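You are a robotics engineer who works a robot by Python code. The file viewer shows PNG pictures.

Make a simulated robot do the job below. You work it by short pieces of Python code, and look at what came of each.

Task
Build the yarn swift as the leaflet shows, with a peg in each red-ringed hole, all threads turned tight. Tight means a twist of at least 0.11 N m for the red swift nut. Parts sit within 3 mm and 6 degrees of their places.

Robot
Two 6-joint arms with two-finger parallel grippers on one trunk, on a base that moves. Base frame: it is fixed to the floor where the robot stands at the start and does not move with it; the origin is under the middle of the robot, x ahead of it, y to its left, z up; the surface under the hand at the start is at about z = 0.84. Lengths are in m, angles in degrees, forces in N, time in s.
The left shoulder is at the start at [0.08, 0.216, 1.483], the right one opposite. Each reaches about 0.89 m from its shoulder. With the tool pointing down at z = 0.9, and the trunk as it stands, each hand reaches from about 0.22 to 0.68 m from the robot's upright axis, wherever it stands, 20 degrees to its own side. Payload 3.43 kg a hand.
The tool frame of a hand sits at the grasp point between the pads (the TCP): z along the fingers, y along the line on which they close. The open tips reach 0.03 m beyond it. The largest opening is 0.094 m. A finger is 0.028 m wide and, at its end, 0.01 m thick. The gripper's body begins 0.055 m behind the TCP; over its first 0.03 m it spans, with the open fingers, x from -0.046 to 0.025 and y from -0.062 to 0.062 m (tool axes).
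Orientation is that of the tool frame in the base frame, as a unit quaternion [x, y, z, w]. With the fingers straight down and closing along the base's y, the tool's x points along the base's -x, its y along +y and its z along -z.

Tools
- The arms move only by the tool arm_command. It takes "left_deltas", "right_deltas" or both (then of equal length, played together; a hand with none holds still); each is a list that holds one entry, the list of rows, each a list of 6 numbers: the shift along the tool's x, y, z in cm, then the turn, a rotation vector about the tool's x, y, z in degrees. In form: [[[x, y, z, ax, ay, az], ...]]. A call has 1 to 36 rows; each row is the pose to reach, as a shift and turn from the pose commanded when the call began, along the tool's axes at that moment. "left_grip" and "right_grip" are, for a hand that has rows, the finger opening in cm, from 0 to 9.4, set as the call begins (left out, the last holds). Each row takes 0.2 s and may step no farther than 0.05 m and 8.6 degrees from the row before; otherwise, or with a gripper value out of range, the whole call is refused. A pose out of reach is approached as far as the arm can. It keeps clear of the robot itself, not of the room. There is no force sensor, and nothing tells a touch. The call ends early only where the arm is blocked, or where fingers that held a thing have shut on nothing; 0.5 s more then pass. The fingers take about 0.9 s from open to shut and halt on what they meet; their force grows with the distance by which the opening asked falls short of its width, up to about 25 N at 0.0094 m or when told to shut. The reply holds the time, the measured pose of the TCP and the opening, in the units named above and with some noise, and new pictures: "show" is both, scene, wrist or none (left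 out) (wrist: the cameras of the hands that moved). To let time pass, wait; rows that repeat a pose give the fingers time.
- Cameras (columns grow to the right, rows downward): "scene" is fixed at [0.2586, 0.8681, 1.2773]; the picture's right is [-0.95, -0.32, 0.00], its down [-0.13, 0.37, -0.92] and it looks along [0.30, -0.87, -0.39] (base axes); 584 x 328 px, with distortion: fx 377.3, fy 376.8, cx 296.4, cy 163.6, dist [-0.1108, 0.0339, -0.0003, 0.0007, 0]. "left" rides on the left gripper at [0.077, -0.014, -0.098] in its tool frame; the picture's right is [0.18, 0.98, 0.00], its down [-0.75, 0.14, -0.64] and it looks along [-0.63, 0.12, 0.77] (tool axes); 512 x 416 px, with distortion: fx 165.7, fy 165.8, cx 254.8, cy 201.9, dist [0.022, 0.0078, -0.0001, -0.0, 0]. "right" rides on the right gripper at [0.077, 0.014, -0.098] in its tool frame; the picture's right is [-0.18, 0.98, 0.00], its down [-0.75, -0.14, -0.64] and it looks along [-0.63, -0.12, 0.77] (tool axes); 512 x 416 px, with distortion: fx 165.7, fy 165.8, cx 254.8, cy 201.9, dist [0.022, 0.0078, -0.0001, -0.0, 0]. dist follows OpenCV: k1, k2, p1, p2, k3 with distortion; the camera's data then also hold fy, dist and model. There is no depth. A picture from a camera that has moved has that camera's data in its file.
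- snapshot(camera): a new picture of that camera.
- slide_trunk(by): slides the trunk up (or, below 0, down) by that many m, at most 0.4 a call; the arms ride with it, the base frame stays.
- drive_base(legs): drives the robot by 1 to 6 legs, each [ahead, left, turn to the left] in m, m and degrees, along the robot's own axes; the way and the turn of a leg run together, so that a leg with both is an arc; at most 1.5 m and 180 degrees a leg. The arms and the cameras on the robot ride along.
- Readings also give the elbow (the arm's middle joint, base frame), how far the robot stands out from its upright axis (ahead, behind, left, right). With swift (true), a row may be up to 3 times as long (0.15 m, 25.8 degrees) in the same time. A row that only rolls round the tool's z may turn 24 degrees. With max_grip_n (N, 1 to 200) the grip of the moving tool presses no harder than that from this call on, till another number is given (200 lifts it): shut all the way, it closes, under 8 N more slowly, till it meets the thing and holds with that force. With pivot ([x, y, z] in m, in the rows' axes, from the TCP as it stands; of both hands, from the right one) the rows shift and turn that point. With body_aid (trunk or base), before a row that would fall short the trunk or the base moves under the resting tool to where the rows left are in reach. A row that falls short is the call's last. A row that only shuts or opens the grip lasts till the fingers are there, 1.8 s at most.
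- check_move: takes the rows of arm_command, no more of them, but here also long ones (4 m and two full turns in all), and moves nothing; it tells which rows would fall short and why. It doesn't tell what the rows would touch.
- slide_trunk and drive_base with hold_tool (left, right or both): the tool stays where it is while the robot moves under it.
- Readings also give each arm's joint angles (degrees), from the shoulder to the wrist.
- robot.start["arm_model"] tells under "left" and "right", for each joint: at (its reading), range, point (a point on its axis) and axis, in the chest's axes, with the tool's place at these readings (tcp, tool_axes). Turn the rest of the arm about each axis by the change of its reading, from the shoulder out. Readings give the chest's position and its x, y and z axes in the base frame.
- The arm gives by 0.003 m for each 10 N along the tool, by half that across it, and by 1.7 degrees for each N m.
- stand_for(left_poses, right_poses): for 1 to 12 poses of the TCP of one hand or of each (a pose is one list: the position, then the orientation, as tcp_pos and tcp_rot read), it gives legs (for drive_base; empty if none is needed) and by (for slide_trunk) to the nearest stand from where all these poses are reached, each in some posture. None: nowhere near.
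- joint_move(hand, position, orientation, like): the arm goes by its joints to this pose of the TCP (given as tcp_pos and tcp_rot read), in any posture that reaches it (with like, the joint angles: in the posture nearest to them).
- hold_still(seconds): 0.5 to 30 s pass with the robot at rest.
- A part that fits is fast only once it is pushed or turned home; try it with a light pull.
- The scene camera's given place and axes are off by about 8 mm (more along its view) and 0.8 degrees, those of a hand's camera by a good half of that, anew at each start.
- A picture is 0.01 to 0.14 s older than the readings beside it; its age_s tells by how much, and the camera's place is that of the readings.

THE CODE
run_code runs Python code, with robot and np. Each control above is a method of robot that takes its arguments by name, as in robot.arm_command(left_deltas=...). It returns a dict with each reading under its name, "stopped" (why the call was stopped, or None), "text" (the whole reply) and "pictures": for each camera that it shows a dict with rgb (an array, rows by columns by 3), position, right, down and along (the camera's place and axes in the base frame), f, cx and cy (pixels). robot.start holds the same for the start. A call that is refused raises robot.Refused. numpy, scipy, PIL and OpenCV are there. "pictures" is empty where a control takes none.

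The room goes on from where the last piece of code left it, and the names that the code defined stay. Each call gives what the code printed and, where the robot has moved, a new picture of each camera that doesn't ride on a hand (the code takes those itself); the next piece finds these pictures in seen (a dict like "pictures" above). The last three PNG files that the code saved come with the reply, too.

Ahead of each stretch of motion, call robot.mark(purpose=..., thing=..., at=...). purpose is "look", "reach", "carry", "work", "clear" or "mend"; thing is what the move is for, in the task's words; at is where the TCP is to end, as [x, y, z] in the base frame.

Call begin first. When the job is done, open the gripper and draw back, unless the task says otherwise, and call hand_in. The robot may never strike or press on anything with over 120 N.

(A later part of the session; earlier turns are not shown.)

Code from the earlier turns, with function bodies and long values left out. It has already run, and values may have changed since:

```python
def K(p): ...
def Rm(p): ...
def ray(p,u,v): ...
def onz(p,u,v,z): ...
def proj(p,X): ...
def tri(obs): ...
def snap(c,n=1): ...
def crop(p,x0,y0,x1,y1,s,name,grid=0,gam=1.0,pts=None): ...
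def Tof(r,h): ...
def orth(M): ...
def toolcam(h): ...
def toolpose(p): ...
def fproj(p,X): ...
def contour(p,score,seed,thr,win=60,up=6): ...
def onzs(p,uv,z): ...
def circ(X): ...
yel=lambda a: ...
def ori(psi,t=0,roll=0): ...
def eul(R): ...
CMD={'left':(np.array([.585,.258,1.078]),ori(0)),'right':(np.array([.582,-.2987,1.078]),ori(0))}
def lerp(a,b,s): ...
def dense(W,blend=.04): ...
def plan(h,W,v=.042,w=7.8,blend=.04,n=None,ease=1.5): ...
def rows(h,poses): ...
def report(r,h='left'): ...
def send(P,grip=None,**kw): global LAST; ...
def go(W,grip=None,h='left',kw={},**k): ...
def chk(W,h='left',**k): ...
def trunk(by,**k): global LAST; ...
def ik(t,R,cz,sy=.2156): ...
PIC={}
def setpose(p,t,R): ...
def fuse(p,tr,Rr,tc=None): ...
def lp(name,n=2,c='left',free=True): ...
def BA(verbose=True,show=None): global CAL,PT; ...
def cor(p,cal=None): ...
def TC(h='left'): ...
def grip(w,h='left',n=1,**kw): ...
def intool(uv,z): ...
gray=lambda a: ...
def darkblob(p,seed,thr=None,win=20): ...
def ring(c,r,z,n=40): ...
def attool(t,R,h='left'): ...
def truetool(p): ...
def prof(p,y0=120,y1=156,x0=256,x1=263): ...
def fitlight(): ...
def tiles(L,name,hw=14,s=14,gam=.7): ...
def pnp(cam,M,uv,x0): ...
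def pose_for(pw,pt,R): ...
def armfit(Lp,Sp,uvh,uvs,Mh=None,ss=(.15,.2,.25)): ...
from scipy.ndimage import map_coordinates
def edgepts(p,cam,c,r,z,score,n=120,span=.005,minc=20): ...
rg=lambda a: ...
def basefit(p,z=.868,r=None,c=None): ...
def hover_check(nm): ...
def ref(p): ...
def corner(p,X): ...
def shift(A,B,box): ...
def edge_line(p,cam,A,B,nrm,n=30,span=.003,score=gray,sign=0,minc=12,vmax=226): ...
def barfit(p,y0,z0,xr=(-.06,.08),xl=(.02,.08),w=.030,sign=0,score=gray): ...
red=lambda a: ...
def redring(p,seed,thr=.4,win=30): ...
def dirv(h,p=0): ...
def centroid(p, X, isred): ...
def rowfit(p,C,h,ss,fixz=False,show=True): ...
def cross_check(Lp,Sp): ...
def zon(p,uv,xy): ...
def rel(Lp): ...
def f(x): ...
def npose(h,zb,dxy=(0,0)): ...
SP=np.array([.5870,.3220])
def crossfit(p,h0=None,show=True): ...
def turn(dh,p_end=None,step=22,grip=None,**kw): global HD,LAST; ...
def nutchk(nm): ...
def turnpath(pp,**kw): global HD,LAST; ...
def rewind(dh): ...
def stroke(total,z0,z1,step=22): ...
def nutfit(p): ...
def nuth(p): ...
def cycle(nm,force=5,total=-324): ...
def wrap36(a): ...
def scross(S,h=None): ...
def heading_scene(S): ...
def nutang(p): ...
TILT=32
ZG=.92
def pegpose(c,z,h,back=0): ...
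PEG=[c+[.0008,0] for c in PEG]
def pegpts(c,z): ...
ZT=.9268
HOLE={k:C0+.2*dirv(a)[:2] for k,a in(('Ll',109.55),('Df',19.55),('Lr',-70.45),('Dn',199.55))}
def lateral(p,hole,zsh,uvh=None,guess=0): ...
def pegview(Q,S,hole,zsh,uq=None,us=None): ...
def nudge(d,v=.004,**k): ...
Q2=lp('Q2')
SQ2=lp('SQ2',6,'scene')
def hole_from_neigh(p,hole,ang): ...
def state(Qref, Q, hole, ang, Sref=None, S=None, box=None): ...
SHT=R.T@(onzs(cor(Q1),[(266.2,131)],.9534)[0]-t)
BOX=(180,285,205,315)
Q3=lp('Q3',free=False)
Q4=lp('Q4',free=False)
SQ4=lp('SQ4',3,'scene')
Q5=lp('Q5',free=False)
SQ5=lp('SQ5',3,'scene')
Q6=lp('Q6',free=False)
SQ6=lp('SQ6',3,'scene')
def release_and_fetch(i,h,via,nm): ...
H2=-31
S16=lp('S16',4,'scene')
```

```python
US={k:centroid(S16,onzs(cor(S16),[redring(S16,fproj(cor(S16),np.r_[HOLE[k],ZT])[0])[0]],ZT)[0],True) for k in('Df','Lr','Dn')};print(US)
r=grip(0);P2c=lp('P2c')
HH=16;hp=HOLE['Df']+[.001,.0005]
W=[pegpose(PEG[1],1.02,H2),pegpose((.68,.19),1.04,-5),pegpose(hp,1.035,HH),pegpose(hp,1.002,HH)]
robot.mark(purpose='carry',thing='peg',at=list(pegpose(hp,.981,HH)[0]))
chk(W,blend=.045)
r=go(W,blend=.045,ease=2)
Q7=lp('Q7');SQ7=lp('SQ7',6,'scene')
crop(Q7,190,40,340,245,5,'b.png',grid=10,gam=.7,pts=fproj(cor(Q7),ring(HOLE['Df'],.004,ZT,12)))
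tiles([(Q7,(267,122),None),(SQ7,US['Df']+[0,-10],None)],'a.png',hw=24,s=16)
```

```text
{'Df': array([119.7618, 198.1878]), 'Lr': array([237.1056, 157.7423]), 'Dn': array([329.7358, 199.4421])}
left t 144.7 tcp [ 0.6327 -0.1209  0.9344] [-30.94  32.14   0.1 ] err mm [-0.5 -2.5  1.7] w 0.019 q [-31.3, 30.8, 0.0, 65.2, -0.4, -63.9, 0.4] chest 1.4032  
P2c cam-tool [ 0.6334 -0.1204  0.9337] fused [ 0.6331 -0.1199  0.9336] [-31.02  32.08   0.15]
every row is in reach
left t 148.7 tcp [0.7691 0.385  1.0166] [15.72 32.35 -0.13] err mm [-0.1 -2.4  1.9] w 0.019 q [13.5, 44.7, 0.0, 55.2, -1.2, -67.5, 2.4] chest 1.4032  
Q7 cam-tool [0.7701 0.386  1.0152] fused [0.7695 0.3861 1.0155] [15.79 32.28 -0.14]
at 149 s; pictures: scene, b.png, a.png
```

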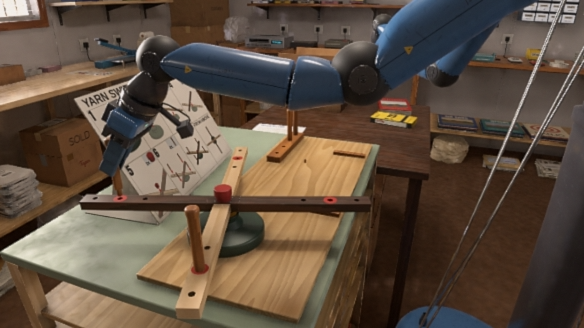

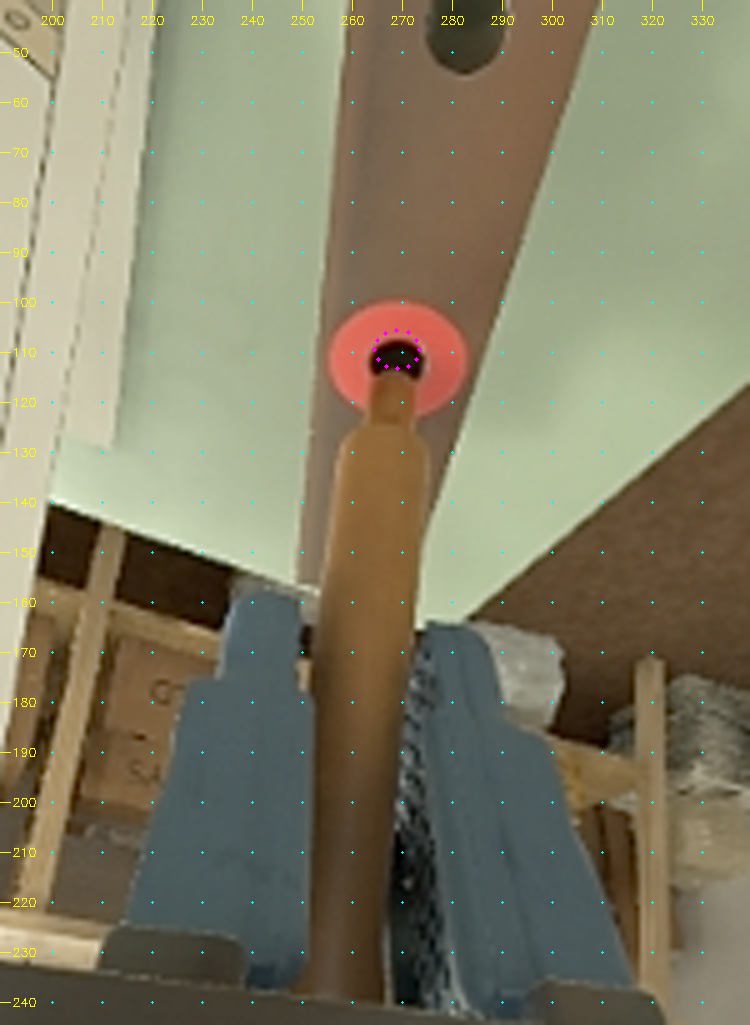

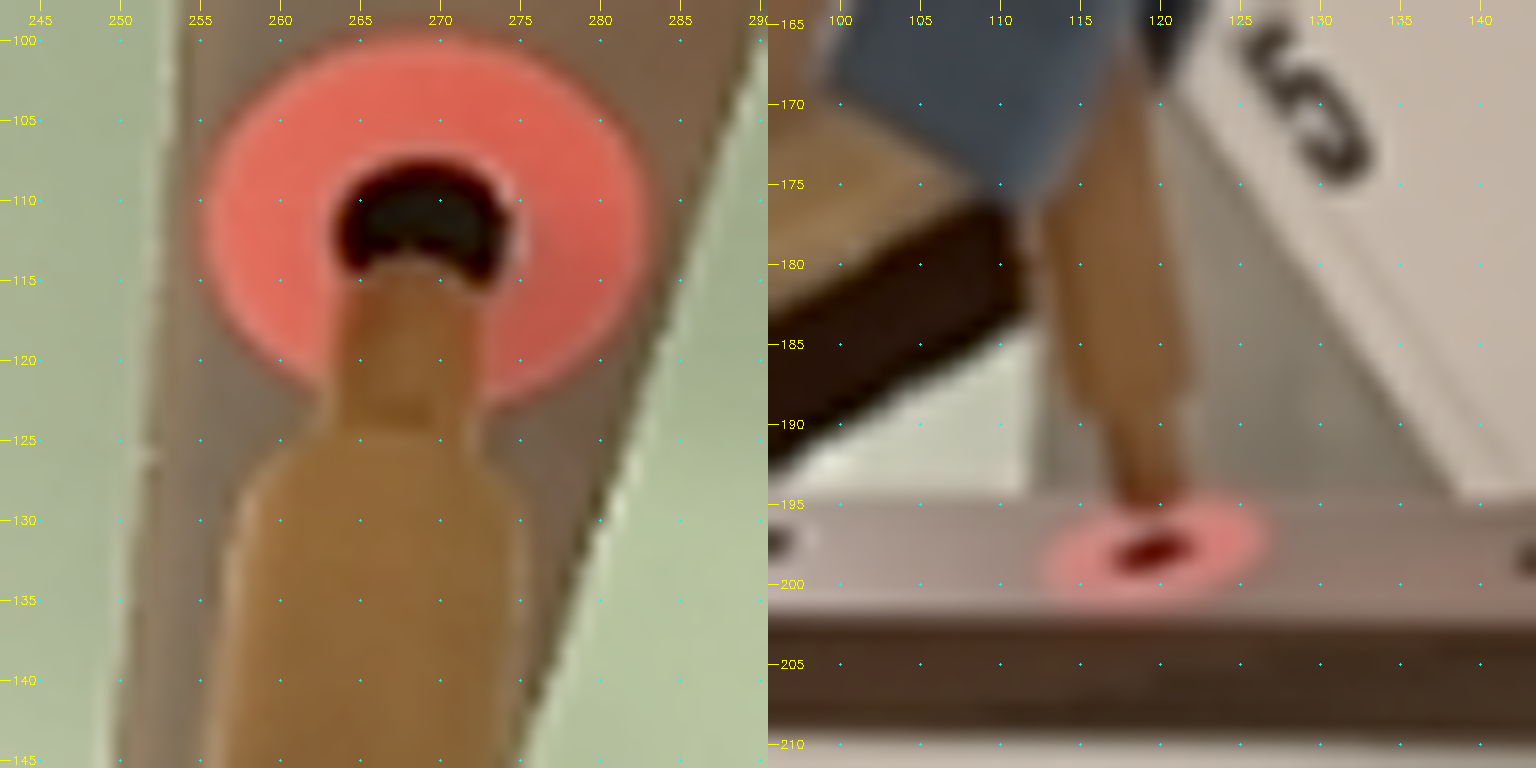

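```python
def ringuv(p,seed):
    c=cor(p);X0=onzs(c,[seed],ZT)[0];img=p['rgb'].astype(float);img=img[...,0]-img[...,1];d=X0-c['position'];a0=np.arctan2(d[1],d[0])
    for it in range(2):
        E=[]
        for a in a0+np.radians(np.arange(70,291,5)):
            rr=np.linspace(.0092,.0150,59);Q=np.c_[X0[0]+rr*np.cos(a),X0[1]+rr*np.sin(a),np.full(59,ZT)];uv=fproj(c,Q)
            k=np.gradient(map_coordinates(img,[uv[:,1],uv[:,0]],order=3,prefilter=False)).argmin()
            if 1<k<57:E.append(Q[k])
        x,sd=circ(np.array(E));X0=np.r_[x[:2],ZT]
    print('ring',x,round(sd*1000,2),fproj(c,X0)[0].round(2));return fproj(c,X0)[0]
def pegoff(Q,S,k,zsh,seed,us=None):
    uq=ringuv(Q,seed);a,b=pegview(Q,S,HOLE[k],zsh,uq,US[k] if us is None else us)
    o=np.linalg.solve([a[0],b[0]],[np.median(a[1][4:9,1]),(np.median(b[1][:4,1])+np.median(b[1][4:8,1])+.5)/2])
    t,R=truetool(Q);SHw=t+R@SHT;gap=SHw[2]-zon(Q,uq,SHw[:2]-o/1000);print('offset mm',o.round(2),'shoulder gap',round(gap*1000,1));return o,gap*1000
def gapnow(Q,seed):
    uq=ringuv(Q,seed);t,R=truetool(Q);SHw=t+R@SHT;g=(SHw[2]-zon(Q,uq,SHw[:2]))*1000;print('gap',round(g,1));return g
gapnow(Q4,(267,130.5));gapnow(Q3,(267,121))
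o,g=pegoff(Q7,SQ7,'Df',.949,(268.9,111.8),np.array([119.65,198.05]))
```

```text
ring [0.5226 0.5101 0.0123] 0.08 [266.97 131.08]
gap -0.0
ring [0.5237 0.5116 0.0125] 0.06 [267.68 121.53]
gap 10.5
ring [0.7787 0.3908 0.0126] 0.05 [269.02 112.55]
left hole uv [269.  112.5] n [-0.4133  0.9106]
[[-12.   -10.5   -9.    -7.5    2.     5.     8.    11.    14.    20.    26.  ]
 [ -0.15   0.5    0.25  -0.75   0.55   0.35  -0.15  -0.45  -0.05  -0.35  -0.8 ]
 [  7.9    8.6    8.1   10.1   19.1   18.3   17.9   17.1   15.1   14.9   16.  ]]
scene hole uv [119.6 198. ] n [0.6677 0.7444]
[[-12.   -10.5   -9.    -7.5    2.     5.     8.    11.    14.    20.    26.  ]
 [ -1.    -1.    -1.2   -1.35   0.05  -0.35  -1.05  -0.15  -0.85  -1.    -1.05]
 [  8.4    8.6    8.6    8.7   17.7   17.1   16.1   18.3   17.1   16.4   16.1 ]]
offset mm [-0.38 -0.23] shoulder gap 21.3
at 149 s; pictures: a.png
```

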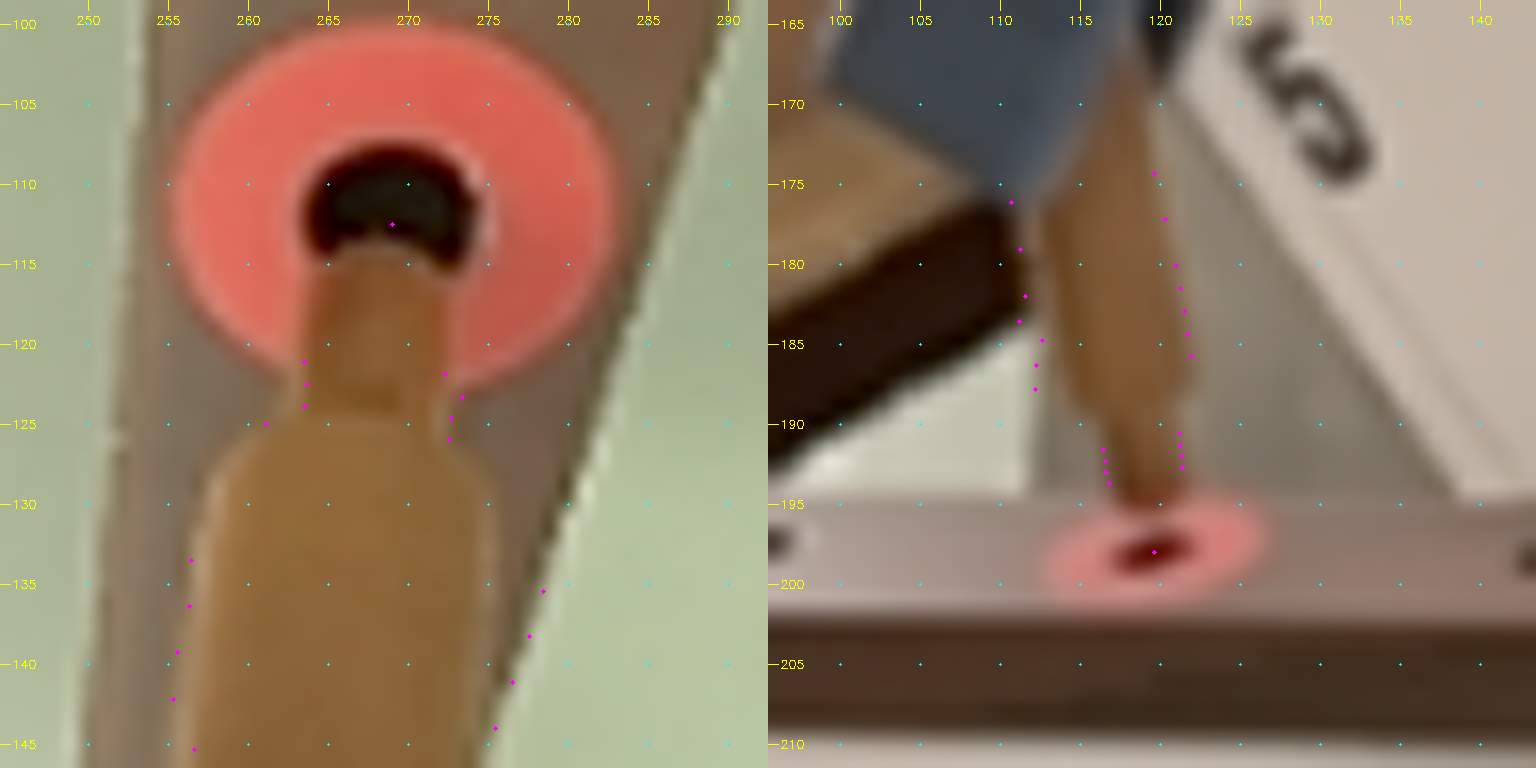

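```python
def insert(k,d,g,Q0,S0_,box,nm,u0=268):
    r=nudge((d[0],d[1],-(g-11)),v=.003)
    Q=lp(nm+'a',free=False);S=lp(nm+'sa',3,'scene');g1=gapnow(Q,(u0,121));sw=shift(S0_,S,box)[:2];print('swift shift',sw)
    T=[(Q,(267,128),None),(S,US[k]+[0,-8],None)]
    if g1<12.8 and abs(sw[1])<.35:
        robot.mark(purpose='work',thing='peg',at=list(CMD['left'][0]-[0,0,g1/1000]))
        r=nudge((0,0,-(g1+1.3)),v=.004)
        Q=lp(nm+'b',free=False);S=lp(nm+'sb',3,'scene');g1=gapnow(Q,(u0-1,130.5));print('swift shift',shift(S0_,S,box)[:2])
        T+=[(Q,(267,128),None),(S,US[k]+[0,-8],None)]
    tiles(T,'a.png',hw=22,s=10);return g1
insert('Df',(.75,.5),g,Q7,SQ7,(76,190,104,214),'Q8')
```

```text
left t 149.9 tcp [0.7694 0.3865 1.0063] [15.72 32.35 -0.13] err mm [-0.6 -1.4  1.9] w 0.019 q [13.6, 44.6, 0.0, 53.6, -1.2, -65.8, 2.4] chest 1.4032  
Q8a cam-tool [0.7702 0.3857 1.0048] fused [0.7698 0.3861 1.0055] [15.7  32.26 -0.11]
ring [0.7791 0.3902 0.0126] 0.09 [267.56 121.04]
gap 11.0
swift shift [ 0.1386 -0.1054]
left t 151.0 tcp [0.7699 0.3867 0.9938] [15.72 32.35 -0.13] err mm [-0.1 -1.2  1.7] w 0.019 q [13.7, 44.6, 0.0, 51.2, -1.1, -63.6, 2.2] chest 1.4032  
Q8b cam-tool [0.769  0.3887 0.9933] fused [0.7695 0.3877 0.9936] [15.74 32.26 -0.13]
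ring [0.7789 0.3914 0.0126] 0.09 [265.99 131.83]
gap -0.9
swift shift [-0.2831  0.5485]
at 151 s; pictures: scene, a.png
```

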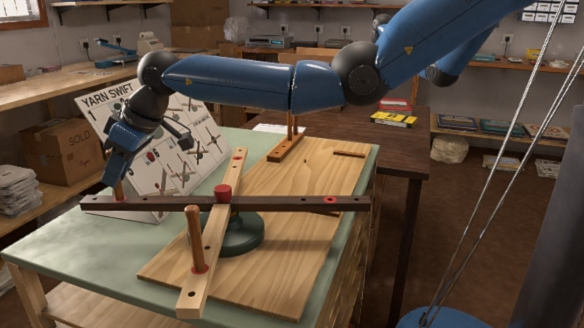

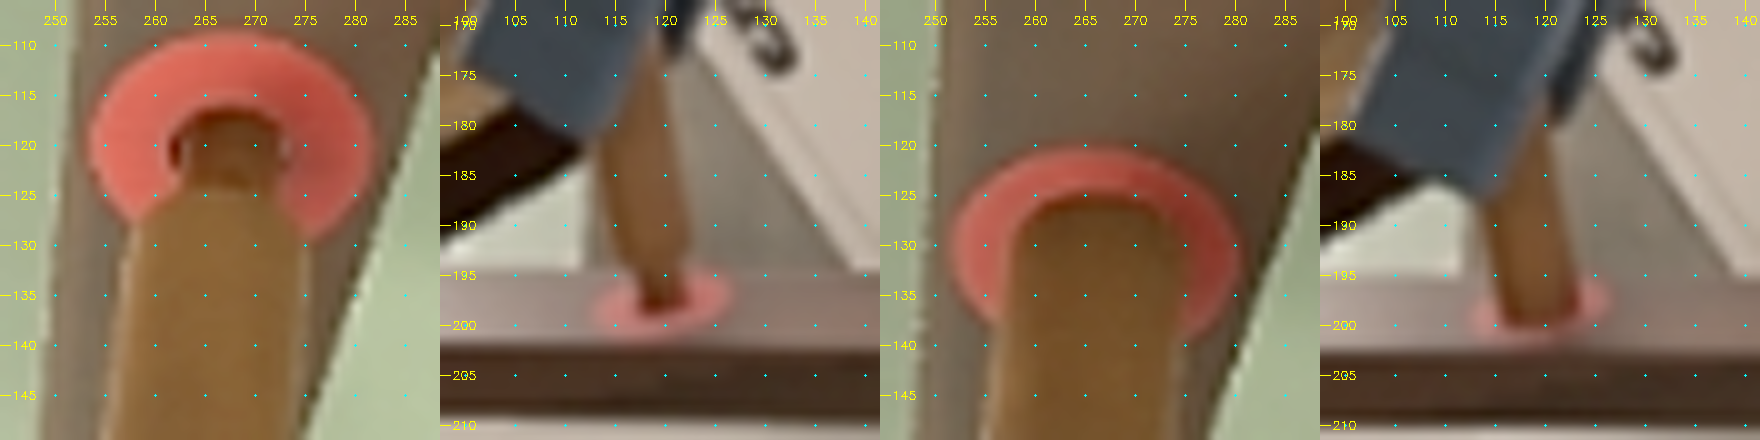

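```python
H3=-35
P3=release_and_fetch(2,H3,[((.64,.12,1.045),ori(-10,TILT))],'P3')
S17=lp('S17',4,'scene');crop(S17,70,130,260,300,5,'b.png',grid=10,gam=.7)
US={k:centroid(S17,onzs(cor(S17),[redring(S17,fproj(cor(S17),np.r_[HOLE[k],ZT])[0])[0]],ZT)[0],True) for k in('Lr','Dn')};print(US)
```

```text
left t 152.0 tcp [0.7696 0.3863 0.9942] [16.33 32.34 -0.19] err mm [-0.4 -1.6  2.1] w 0.0359 q [13.6, 44.5, 0.0, 51.5, -1.5, -63.8, 2.9] chest 1.4032  
P3rel cam-tool [0.7686 0.3865 0.9931] fused [0.7694 0.3869 0.9931] [16.32 32.24 -0.18]
every row is in reach
left t 156.3 tcp [ 0.6337 -0.1746  0.9343] [-34.93  31.95   0.2 ] err mm [-0.6 -1.2  1.6] w 0.0359 q [-35.3, 37.4, 0.0, 54.0, -0.4, -59.4, 0.5] chest 1.4032  
P3 cam-tool [ 0.633  -0.1752  0.934 ] fused [ 0.6337 -0.1744  0.9337] [-34.97  31.87   0.16]
{'Lr': array([237.1379, 157.7542]), 'Dn': array([329.5731, 199.2008])}
at 156 s; pictures: scene, a.png, b.png
```

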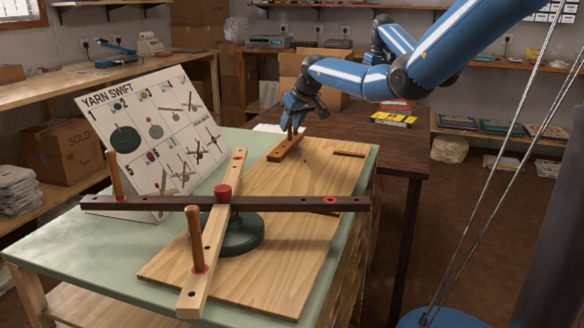

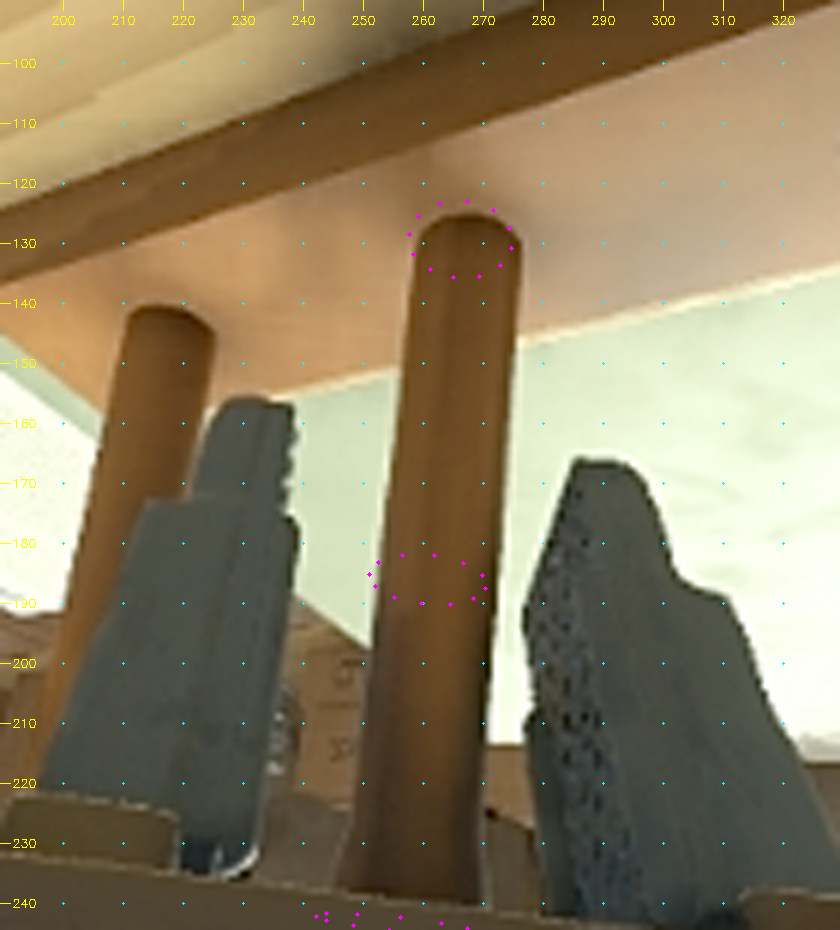

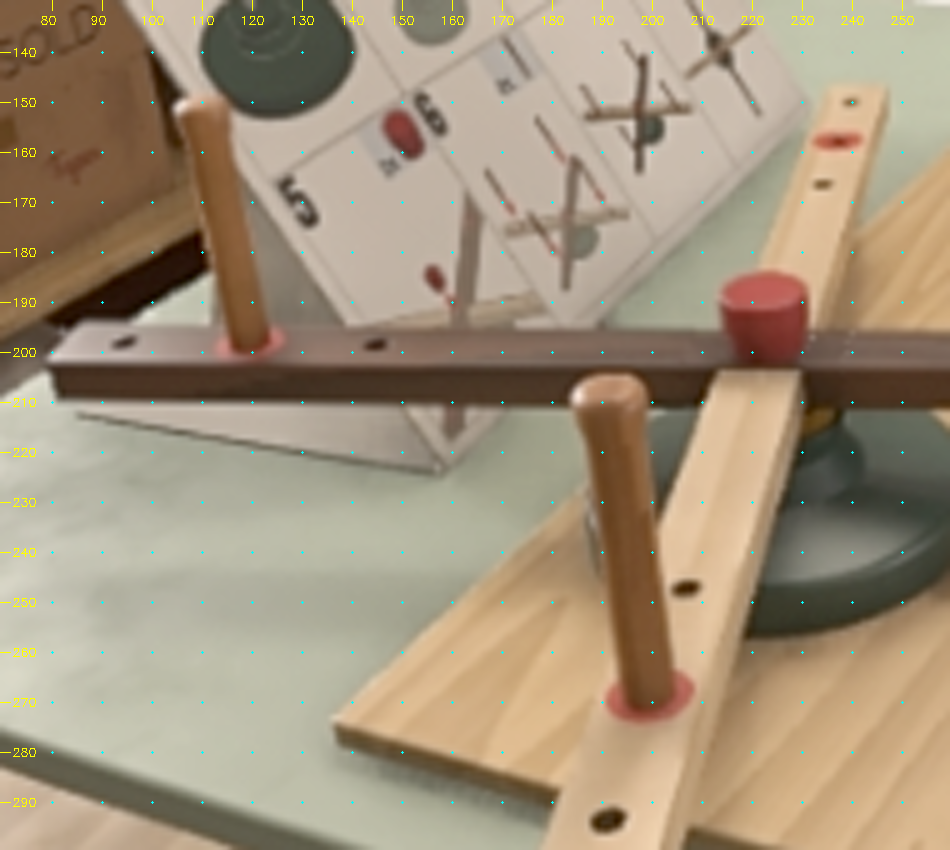

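```python
r=grip(0);P3c=lp('P3c')
HH=5;hp=HOLE['Lr']+[.0012,.0008]
W=[pegpose(PEG[2],1.03,H3),pegpose(hp,1.035,HH),pegpose(hp,1.002,HH)]
robot.mark(purpose='carry',thing='peg',at=list(pegpose(hp,.981,HH)[0]))
chk(W,blend=.05)
r=go(W,blend=.05,ease=2)
Q9=lp('Q9');SQ9=lp('SQ9',8,'scene')
crop(Q9,190,40,340,245,4,'b.png',grid=10,gam=.7,pts=fproj(cor(Q9),ring(HOLE['Lr'],.004,ZT,12)))
o,g=pegoff(Q9,SQ9,'Lr',.949,fproj(cor(Q9),np.r_[HOLE['Lr'],ZT])[0]+[0,1.7])
```

```text
left t 157.3 tcp [ 0.6341 -0.1744  0.9343] [-34.93  31.95   0.2 ] err mm [-0.2 -1.   1.6] w 0.0191 q [-35.3, 37.5, 0.0, 53.9, -0.3, -59.4, 0.5] chest 1.4032  
P3c cam-tool [ 0.6333 -0.175   0.9341] fused [ 0.6339 -0.1743  0.9337] [-34.96  31.87   0.16]
every row is in reach
left t 160.3 tcp [0.6479 0.1309 1.0172] [ 5.09 32.18 -0.28] err mm [ 0.3 -2.9  2.5] w 0.0191 q [-11.4, 21.6, 0.0, 95.3, -8.5, -85.9, 14.7] chest 1.4021  
Q9 cam-tool [0.6479 0.132  1.0156] fused [0.6478 0.1322 1.0158] [ 5.1  32.04 -0.28]
ring [0.6588 0.1346 0.0123] 0.08 [268.29 113.5 ]
left hole uv [268.3 113.5] n [-0.2296  0.9733]
[[-12.   -10.5   -9.    -7.5    2.     5.     8.    11.    14.    20.    26.  ]
 [ -0.15   1.1    1.1    0.55   0.75   0.7    0.6    0.5    1.25   0.     0.3 ]
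 [ 11.1    8.8    9.    10.7   15.7   15.6   15.8   15.6   16.9   21.2   15.6 ]]
scene hole uv [237.1 157.8] n [0.8737 0.4865]
[[-12.   -10.5   -9.    -7.5    2.     5.     8.    11.    14.    20.    26.  ]
 [ -1.55  -1.6   -1.7   -1.7   -1.85  -1.85  -1.9   -2.05  -2.15  -2.45  -2.7 ]
 [  8.5    8.6    8.6    8.8   14.9   15.1   15.2   15.3   15.5   15.5   15.4 ]]
offset mm [-1.88  0.27] shoulder gap 21.6
at 160 s; pictures: scene, b.png, a.png
```

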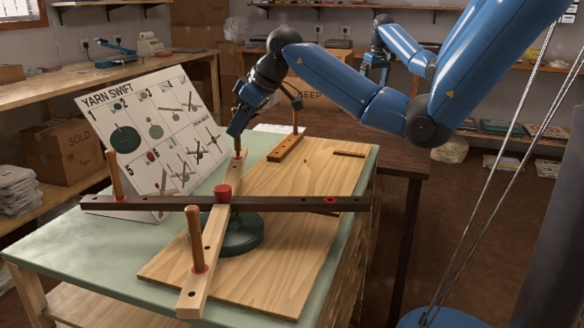

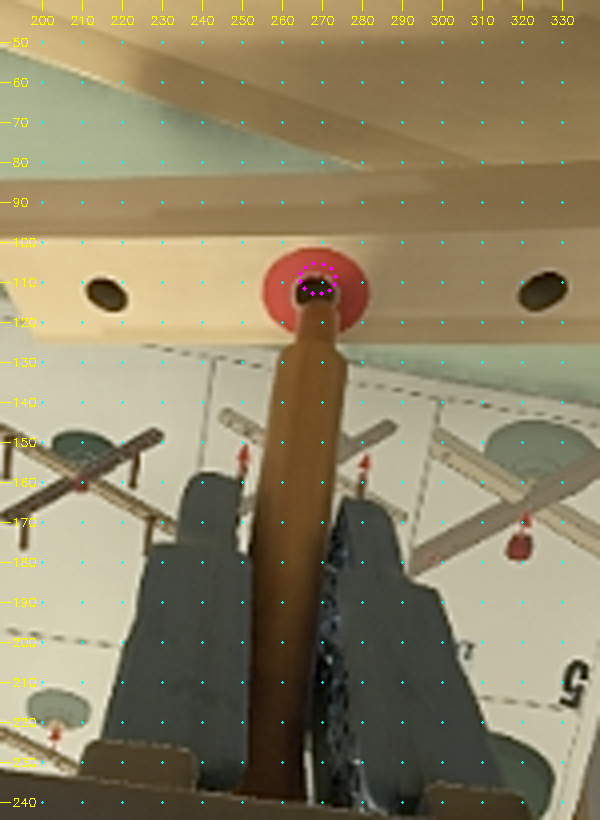

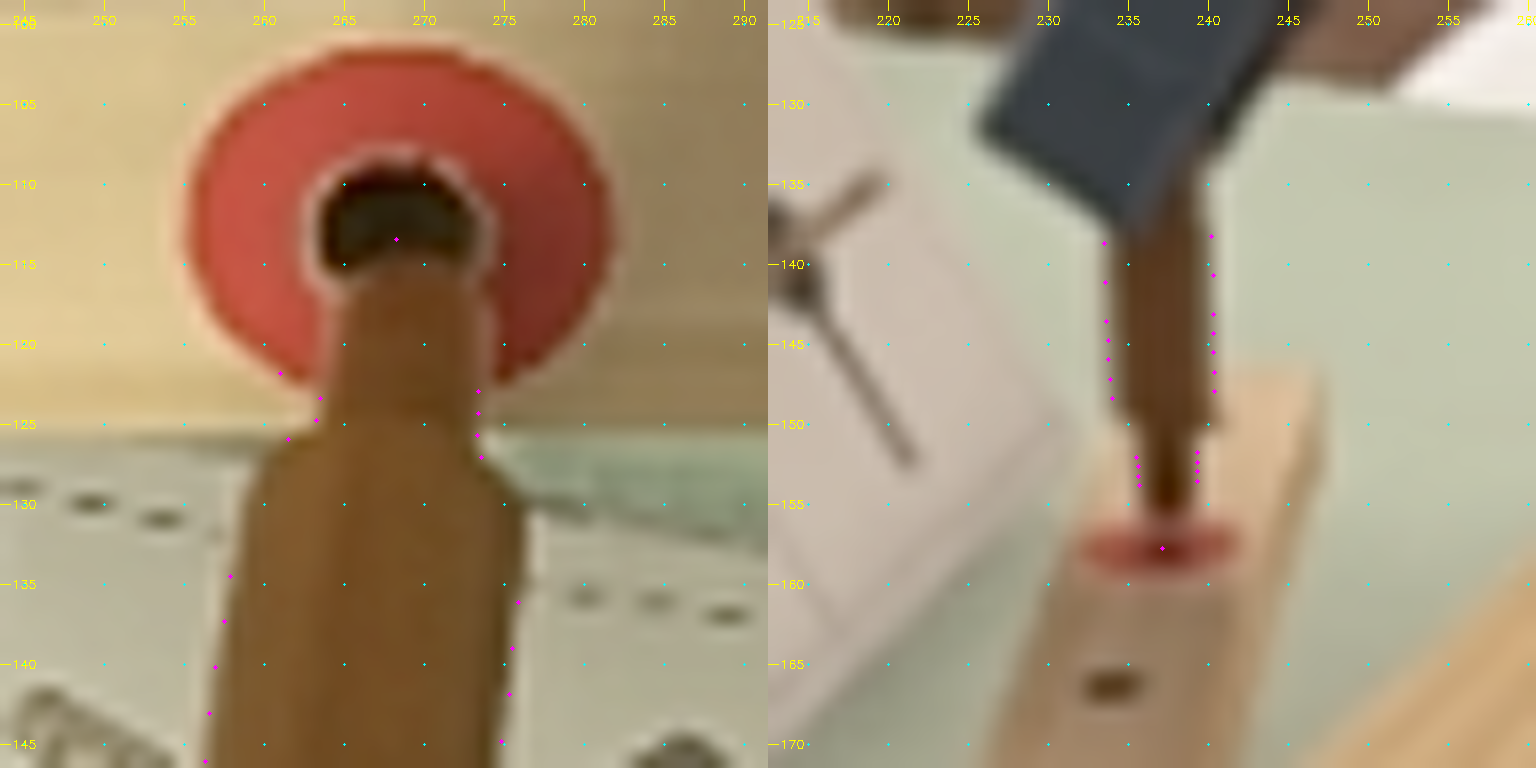

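```python
insert('Lr',(1.85,-.5),g+.5,Q9,SQ9,BOX,'Q10',269)
```

```text
left t 161.6 tcp [0.6495 0.1312 1.0054] [ 5.09 32.18 -0.28] err mm [ 0.  -2.1  1.8] w 0.0191 q [-11.4, 21.2, 0.0, 93.8, -8.5, -84.0, 15.0] chest 1.4021  
Q10a cam-tool [0.6496 0.1296 1.005 ] fused [0.6496 0.1304 1.0052] [ 5.07 32.05 -0.23]
ring [0.6566 0.1326 0.012 ] 0.11 [268.44 119.18]
gap 13.2
swift shift [-0.6057 -3.6655]
at 162 s; pictures: scene, a.png
```

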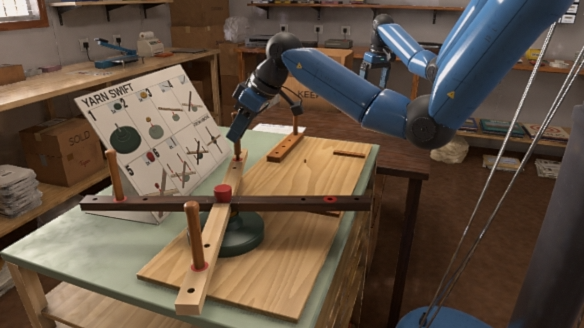

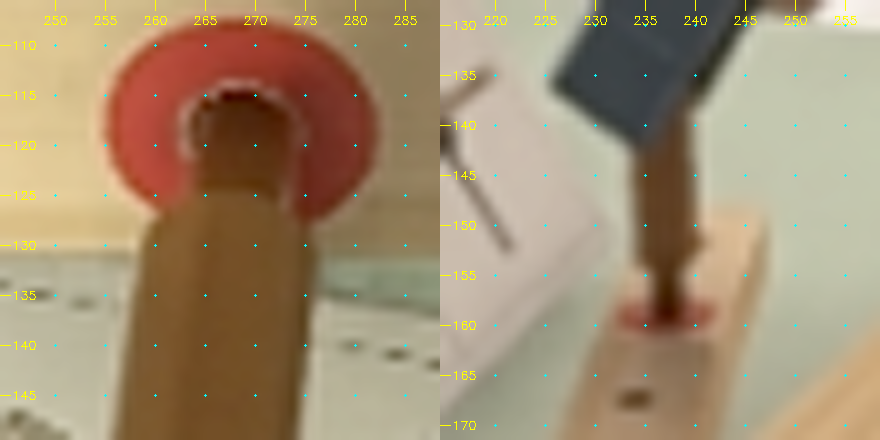

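```python
SQ10=lp('SQ10',8,'scene');Q10=PIC['Q10a']
us=ringuv(SQ10,(237.2,159.1));print(us)
o,g=pegoff(Q10,SQ10,'Lr',.941,(268.4,119.2),us)
tiles([(Q3,(267,121),None),(PIC['Q8a'],(267,121),None),(Q10,(268,119),None)],'b.png',hw=12,s=22)
```

```text
ring [0.6531 0.1416 0.0125] 0.59 [236.86 159.63]
[236.8623 159.6301]
ring [0.6566 0.1326 0.012 ] 0.11 [268.44 119.21]
left hole uv [268.4 119.2] n [-0.2356  0.9718]
[[-12.   -10.5   -9.    -7.5    2.     5.     8.    11.    14.    20.    26.  ]
 [  0.25   1.05   0.2    0.8    0.1    0.     0.    -0.2   -0.2    0.8    0.85]
 [  8.1    9.1    7.4    8.8   15.    15.2   15.2   15.4   15.2   17.2   17.9 ]]
scene hole uv [236.9 159.6] n [0.8731 0.4876]
[[-12.   -10.5   -9.    -7.5    2.     5.     8.    11.    14.    20.    26.  ]
 [ -1.2   -1.55  -1.7   -1.7   -1.75  -2.2   -2.2   -2.15  -2.2   -2.5   -2.6 ]
 [  7.8    8.5    8.6    8.6   14.7   15.8   15.4   15.3   15.4   15.6   15.2 ]]
offset mm [-1.66 -0.4 ] shoulder gap 14.9
at 162 s; pictures: a.png, b.png
```

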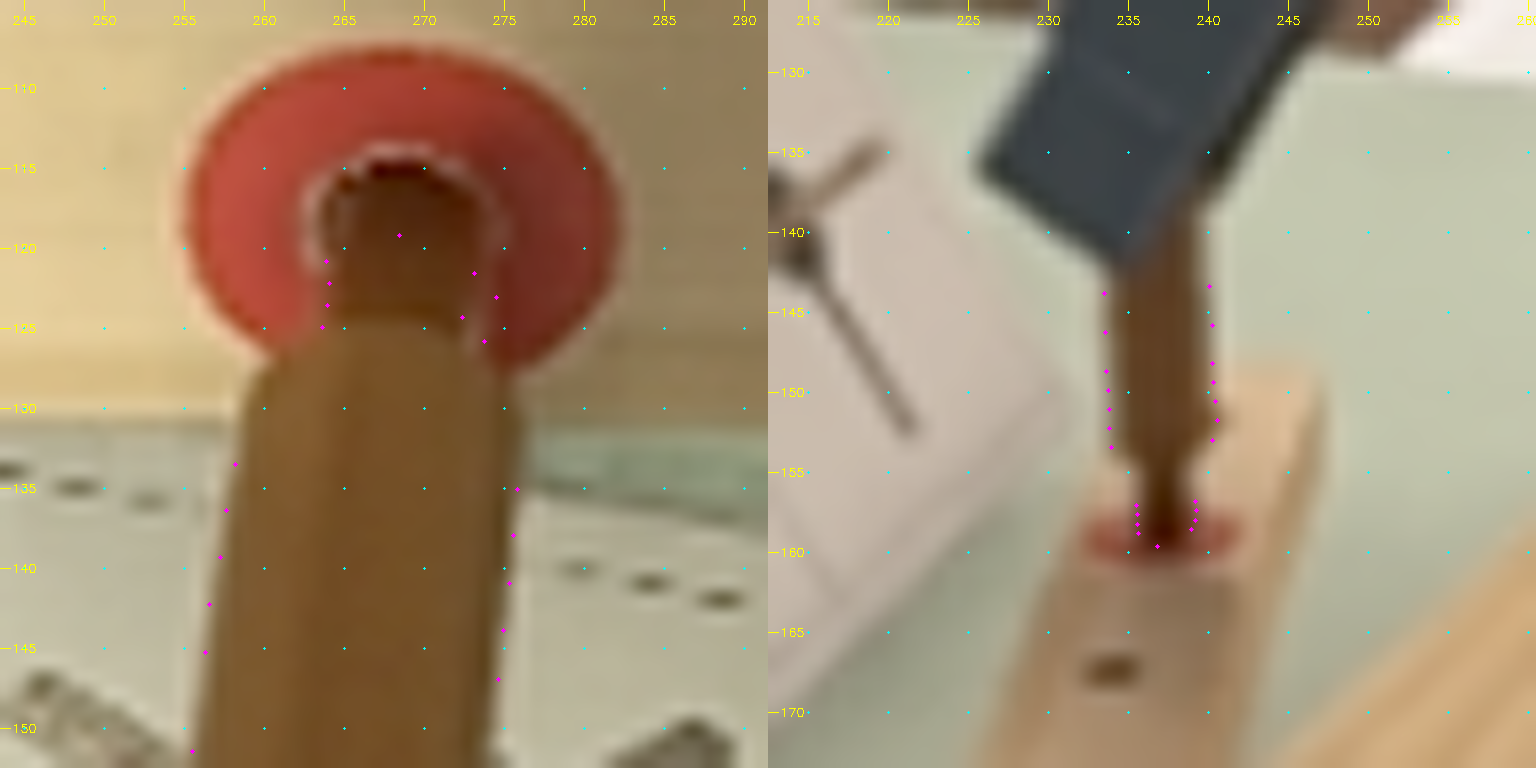

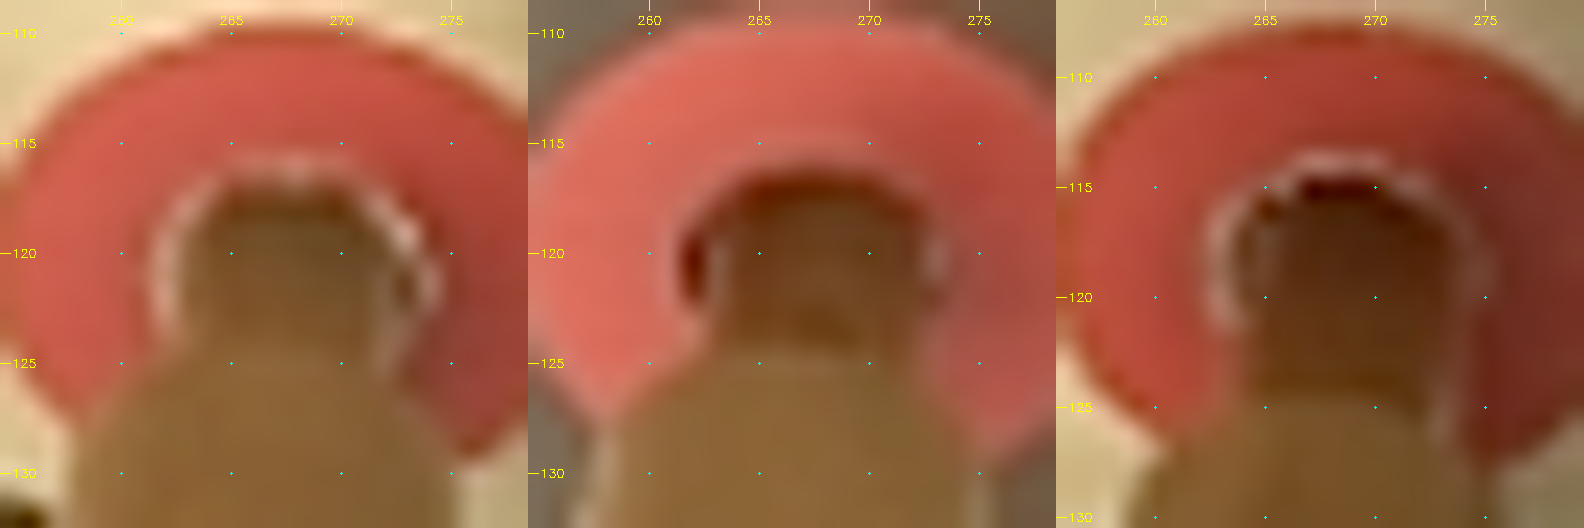

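```python
robot.mark(purpose='mend',thing='peg',at=list(CMD['left'][0]+[.0007,-.0002,.005]))
t,R=CMD['left']
r=send({'left':[(t+[0,0,.003],R),(t+[.0004,-.0001,.005],R),(t+[.0007,-.0002,.005],R)]})
Q11=lp('Q11');SQ11=lp('SQ11',8,'scene');print(shift(SQ9,SQ11,BOX)[:2],shift(SQ9,SQ11,(226,162,246,176))[:2])
o,g=pegoff(Q11,SQ11,'Lr',.9435,(268.4,118))
```

```text
left t 162.3 tcp [0.6497 0.1324 1.0097] [ 5.05 32.07 -0.14] err mm [-0.5 -0.7  1.1] w 0.0191 q [-11.3, 21.6, 0.0, 94.1, -8.5, -84.8, 14.8] chest 1.4021  
Q11 cam-tool [0.6497 0.1328 1.0102] fused [0.6498 0.1328 1.0095] [ 5.03 31.98 -0.14]
[0.3691 0.0284] [-0.0565 -0.0043]
ring [0.659  0.1354 0.0124] 0.07 [268.4  117.51]
left hole uv [268.4 117.5] n [-0.2358  0.9718]
[[-12.   -10.5   -9.    -7.5    2.     5.     8.    11.    14.    20.    26.  ]
 [  0.1    0.75   0.85   0.25  -0.05   0.05  -0.15  -0.2   -0.2   -0.35  -0.4 ]
 [  7.4    8.7    8.7   13.1   15.3   15.3   15.7   15.2   15.4   14.9   15.6 ]]
scene hole uv [237.1 157.8] n [0.8737 0.4865]
[[-12.   -10.5   -9.    -7.5    2.     5.     8.    11.    14.    20.    26.  ]
 [  0.65   0.6    0.55   0.5   -0.55  -0.05   0.05  -0.05  -0.1   -0.2   -0.25]
 [  8.3    8.2    8.1    8.2   15.5   14.5   14.3   14.5   14.6   15.2   15.5 ]]
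offset mm [ 0.59 -0.01] shoulder gap 14.6
at 162 s; pictures: scene, a.png
```

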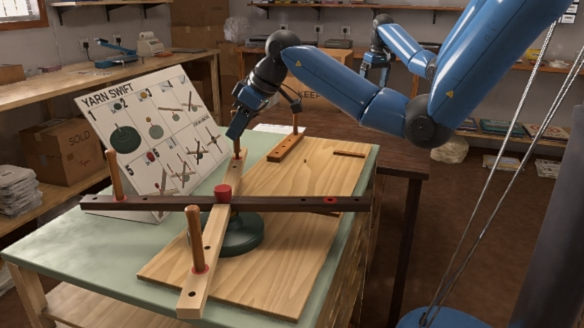

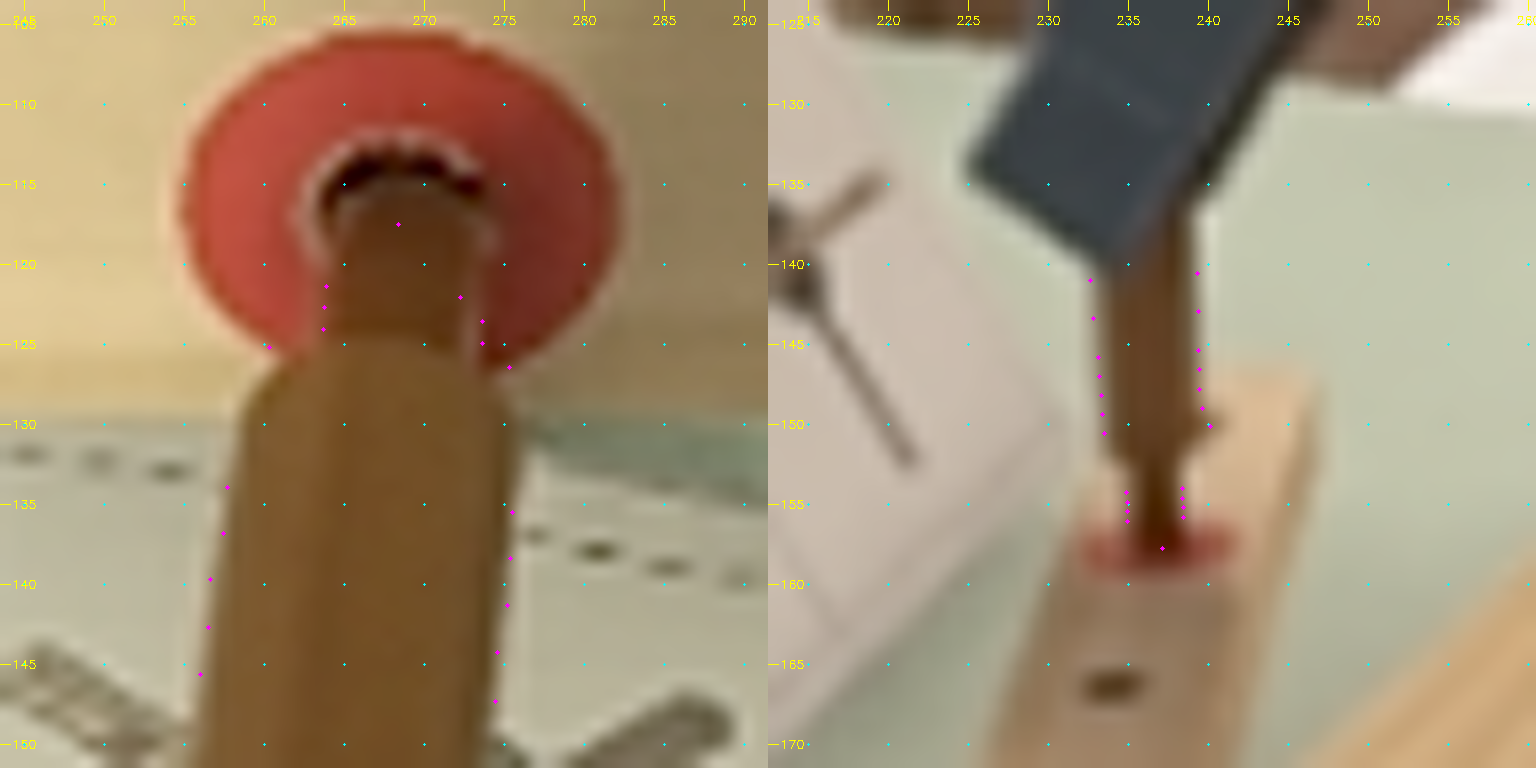

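```python
robot.mark(purpose='carry',thing='peg',at=list(CMD['left'][0]-[0,0,.015]))
insert('Lr',(-.1,-.4),15.3,Q11,SQ11,BOX,'Q12',269)
```

```text
left t 163.0 tcp [0.6496 0.1316 1.0067] [ 5.05 32.07 -0.14] err mm [-0.5 -1.1  2.4] w 0.0191 q [-11.4, 21.3, 0.0, 93.7, -8.5, -84.0, 14.9] chest 1.4021  
Q12a cam-tool [0.6495 0.1311 1.0044] fused [0.6496 0.1313 1.0056] [ 5.05 32.   -0.2 ]
ring [0.6595 0.1345 0.0124] 0.07 [268.4  121.65]
gap 10.5
swift shift [-0.365  -0.0078]
left t 164.2 tcp [0.6507 0.1314 0.9941] [ 5.01 32.08 -0.01] err mm [ 0.6 -1.3  1.6] w 0.0191 q [-11.4, 20.9, 0.0, 92.1, -8.6, -82.1, 15.2] chest 1.4021  
Q12b cam-tool [0.6505 0.1319 0.9941] fused [0.6506 0.1316 0.9941] [ 5.05 32.02 -0.1 ]
ring [0.6601 0.1348 0.0124] 0.07 [267.37 131.62]
gap -0.6
swift shift [ 0.2798 -0.671 ]
at 164 s; pictures: scene, a.png
```

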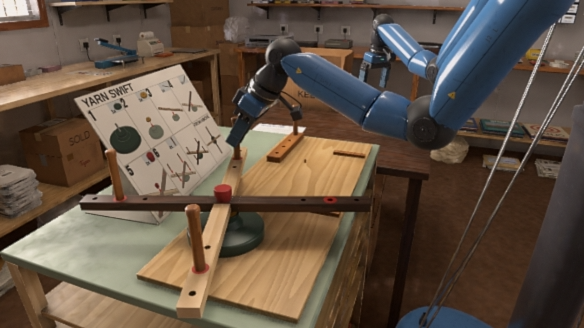

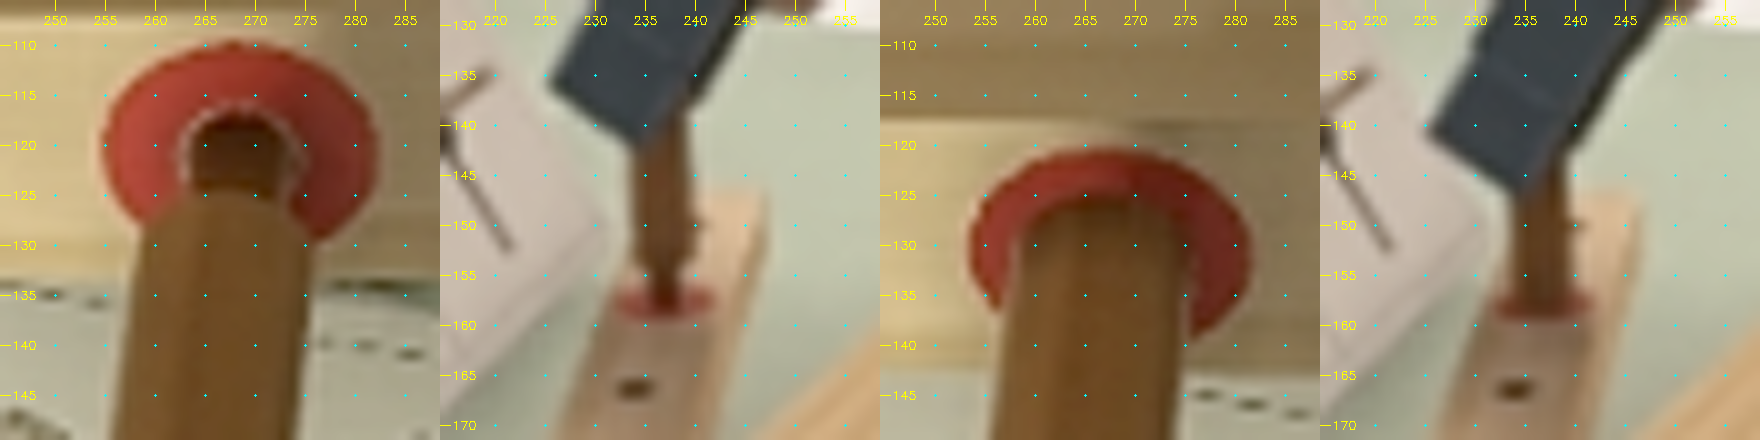

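```python
H4=-38
P4=release_and_fetch(3,H4,[],'P4')
S18=lp('S18',6,'scene');crop(S18,70,100,380,300,4,'b.png',grid=20,gam=.7)
US['Dn']=centroid(S18,onzs(cor(S18),[redring(S18,US['Dn'])[0]],ZT)[0],True);print(US,darkblob(S18,US['Dn'])[0])
```

```text
left t 165.2 tcp [0.6503 0.1316 0.9948] [ 5.01 32.08 -0.01] err mm [ 0.2 -1.1  2.3] w 0.0359 q [-11.4, 21.0, 0.0, 92.1, -8.6, -82.2, 15.2] chest 1.4021  
P4rel cam-tool [0.6501 0.1308 0.9936] fused [0.6501 0.1317 0.9936] [ 5.04 31.99 -0.08]
every row is in reach
left t 168.7 tcp [ 0.6368 -0.2294  0.9332] [-38.48  31.97   0.35] err mm [ 1.5 -0.8  0.5] w 0.0359 q [-38.8, 47.8, 0.0, 34.7, -0.7, -50.4, 0.8] chest 1.4021  
P4 cam-tool [ 0.6361 -0.2304  0.9341] fused [ 0.6361 -0.2295  0.9334] [-38.41  31.98   0.24]
{'Lr': array([237.1379, 157.7542]), 'Dn': array([329.5739, 199.2396])} [329.7451 199.3059]
at 169 s; pictures: scene, a.png, b.png
```

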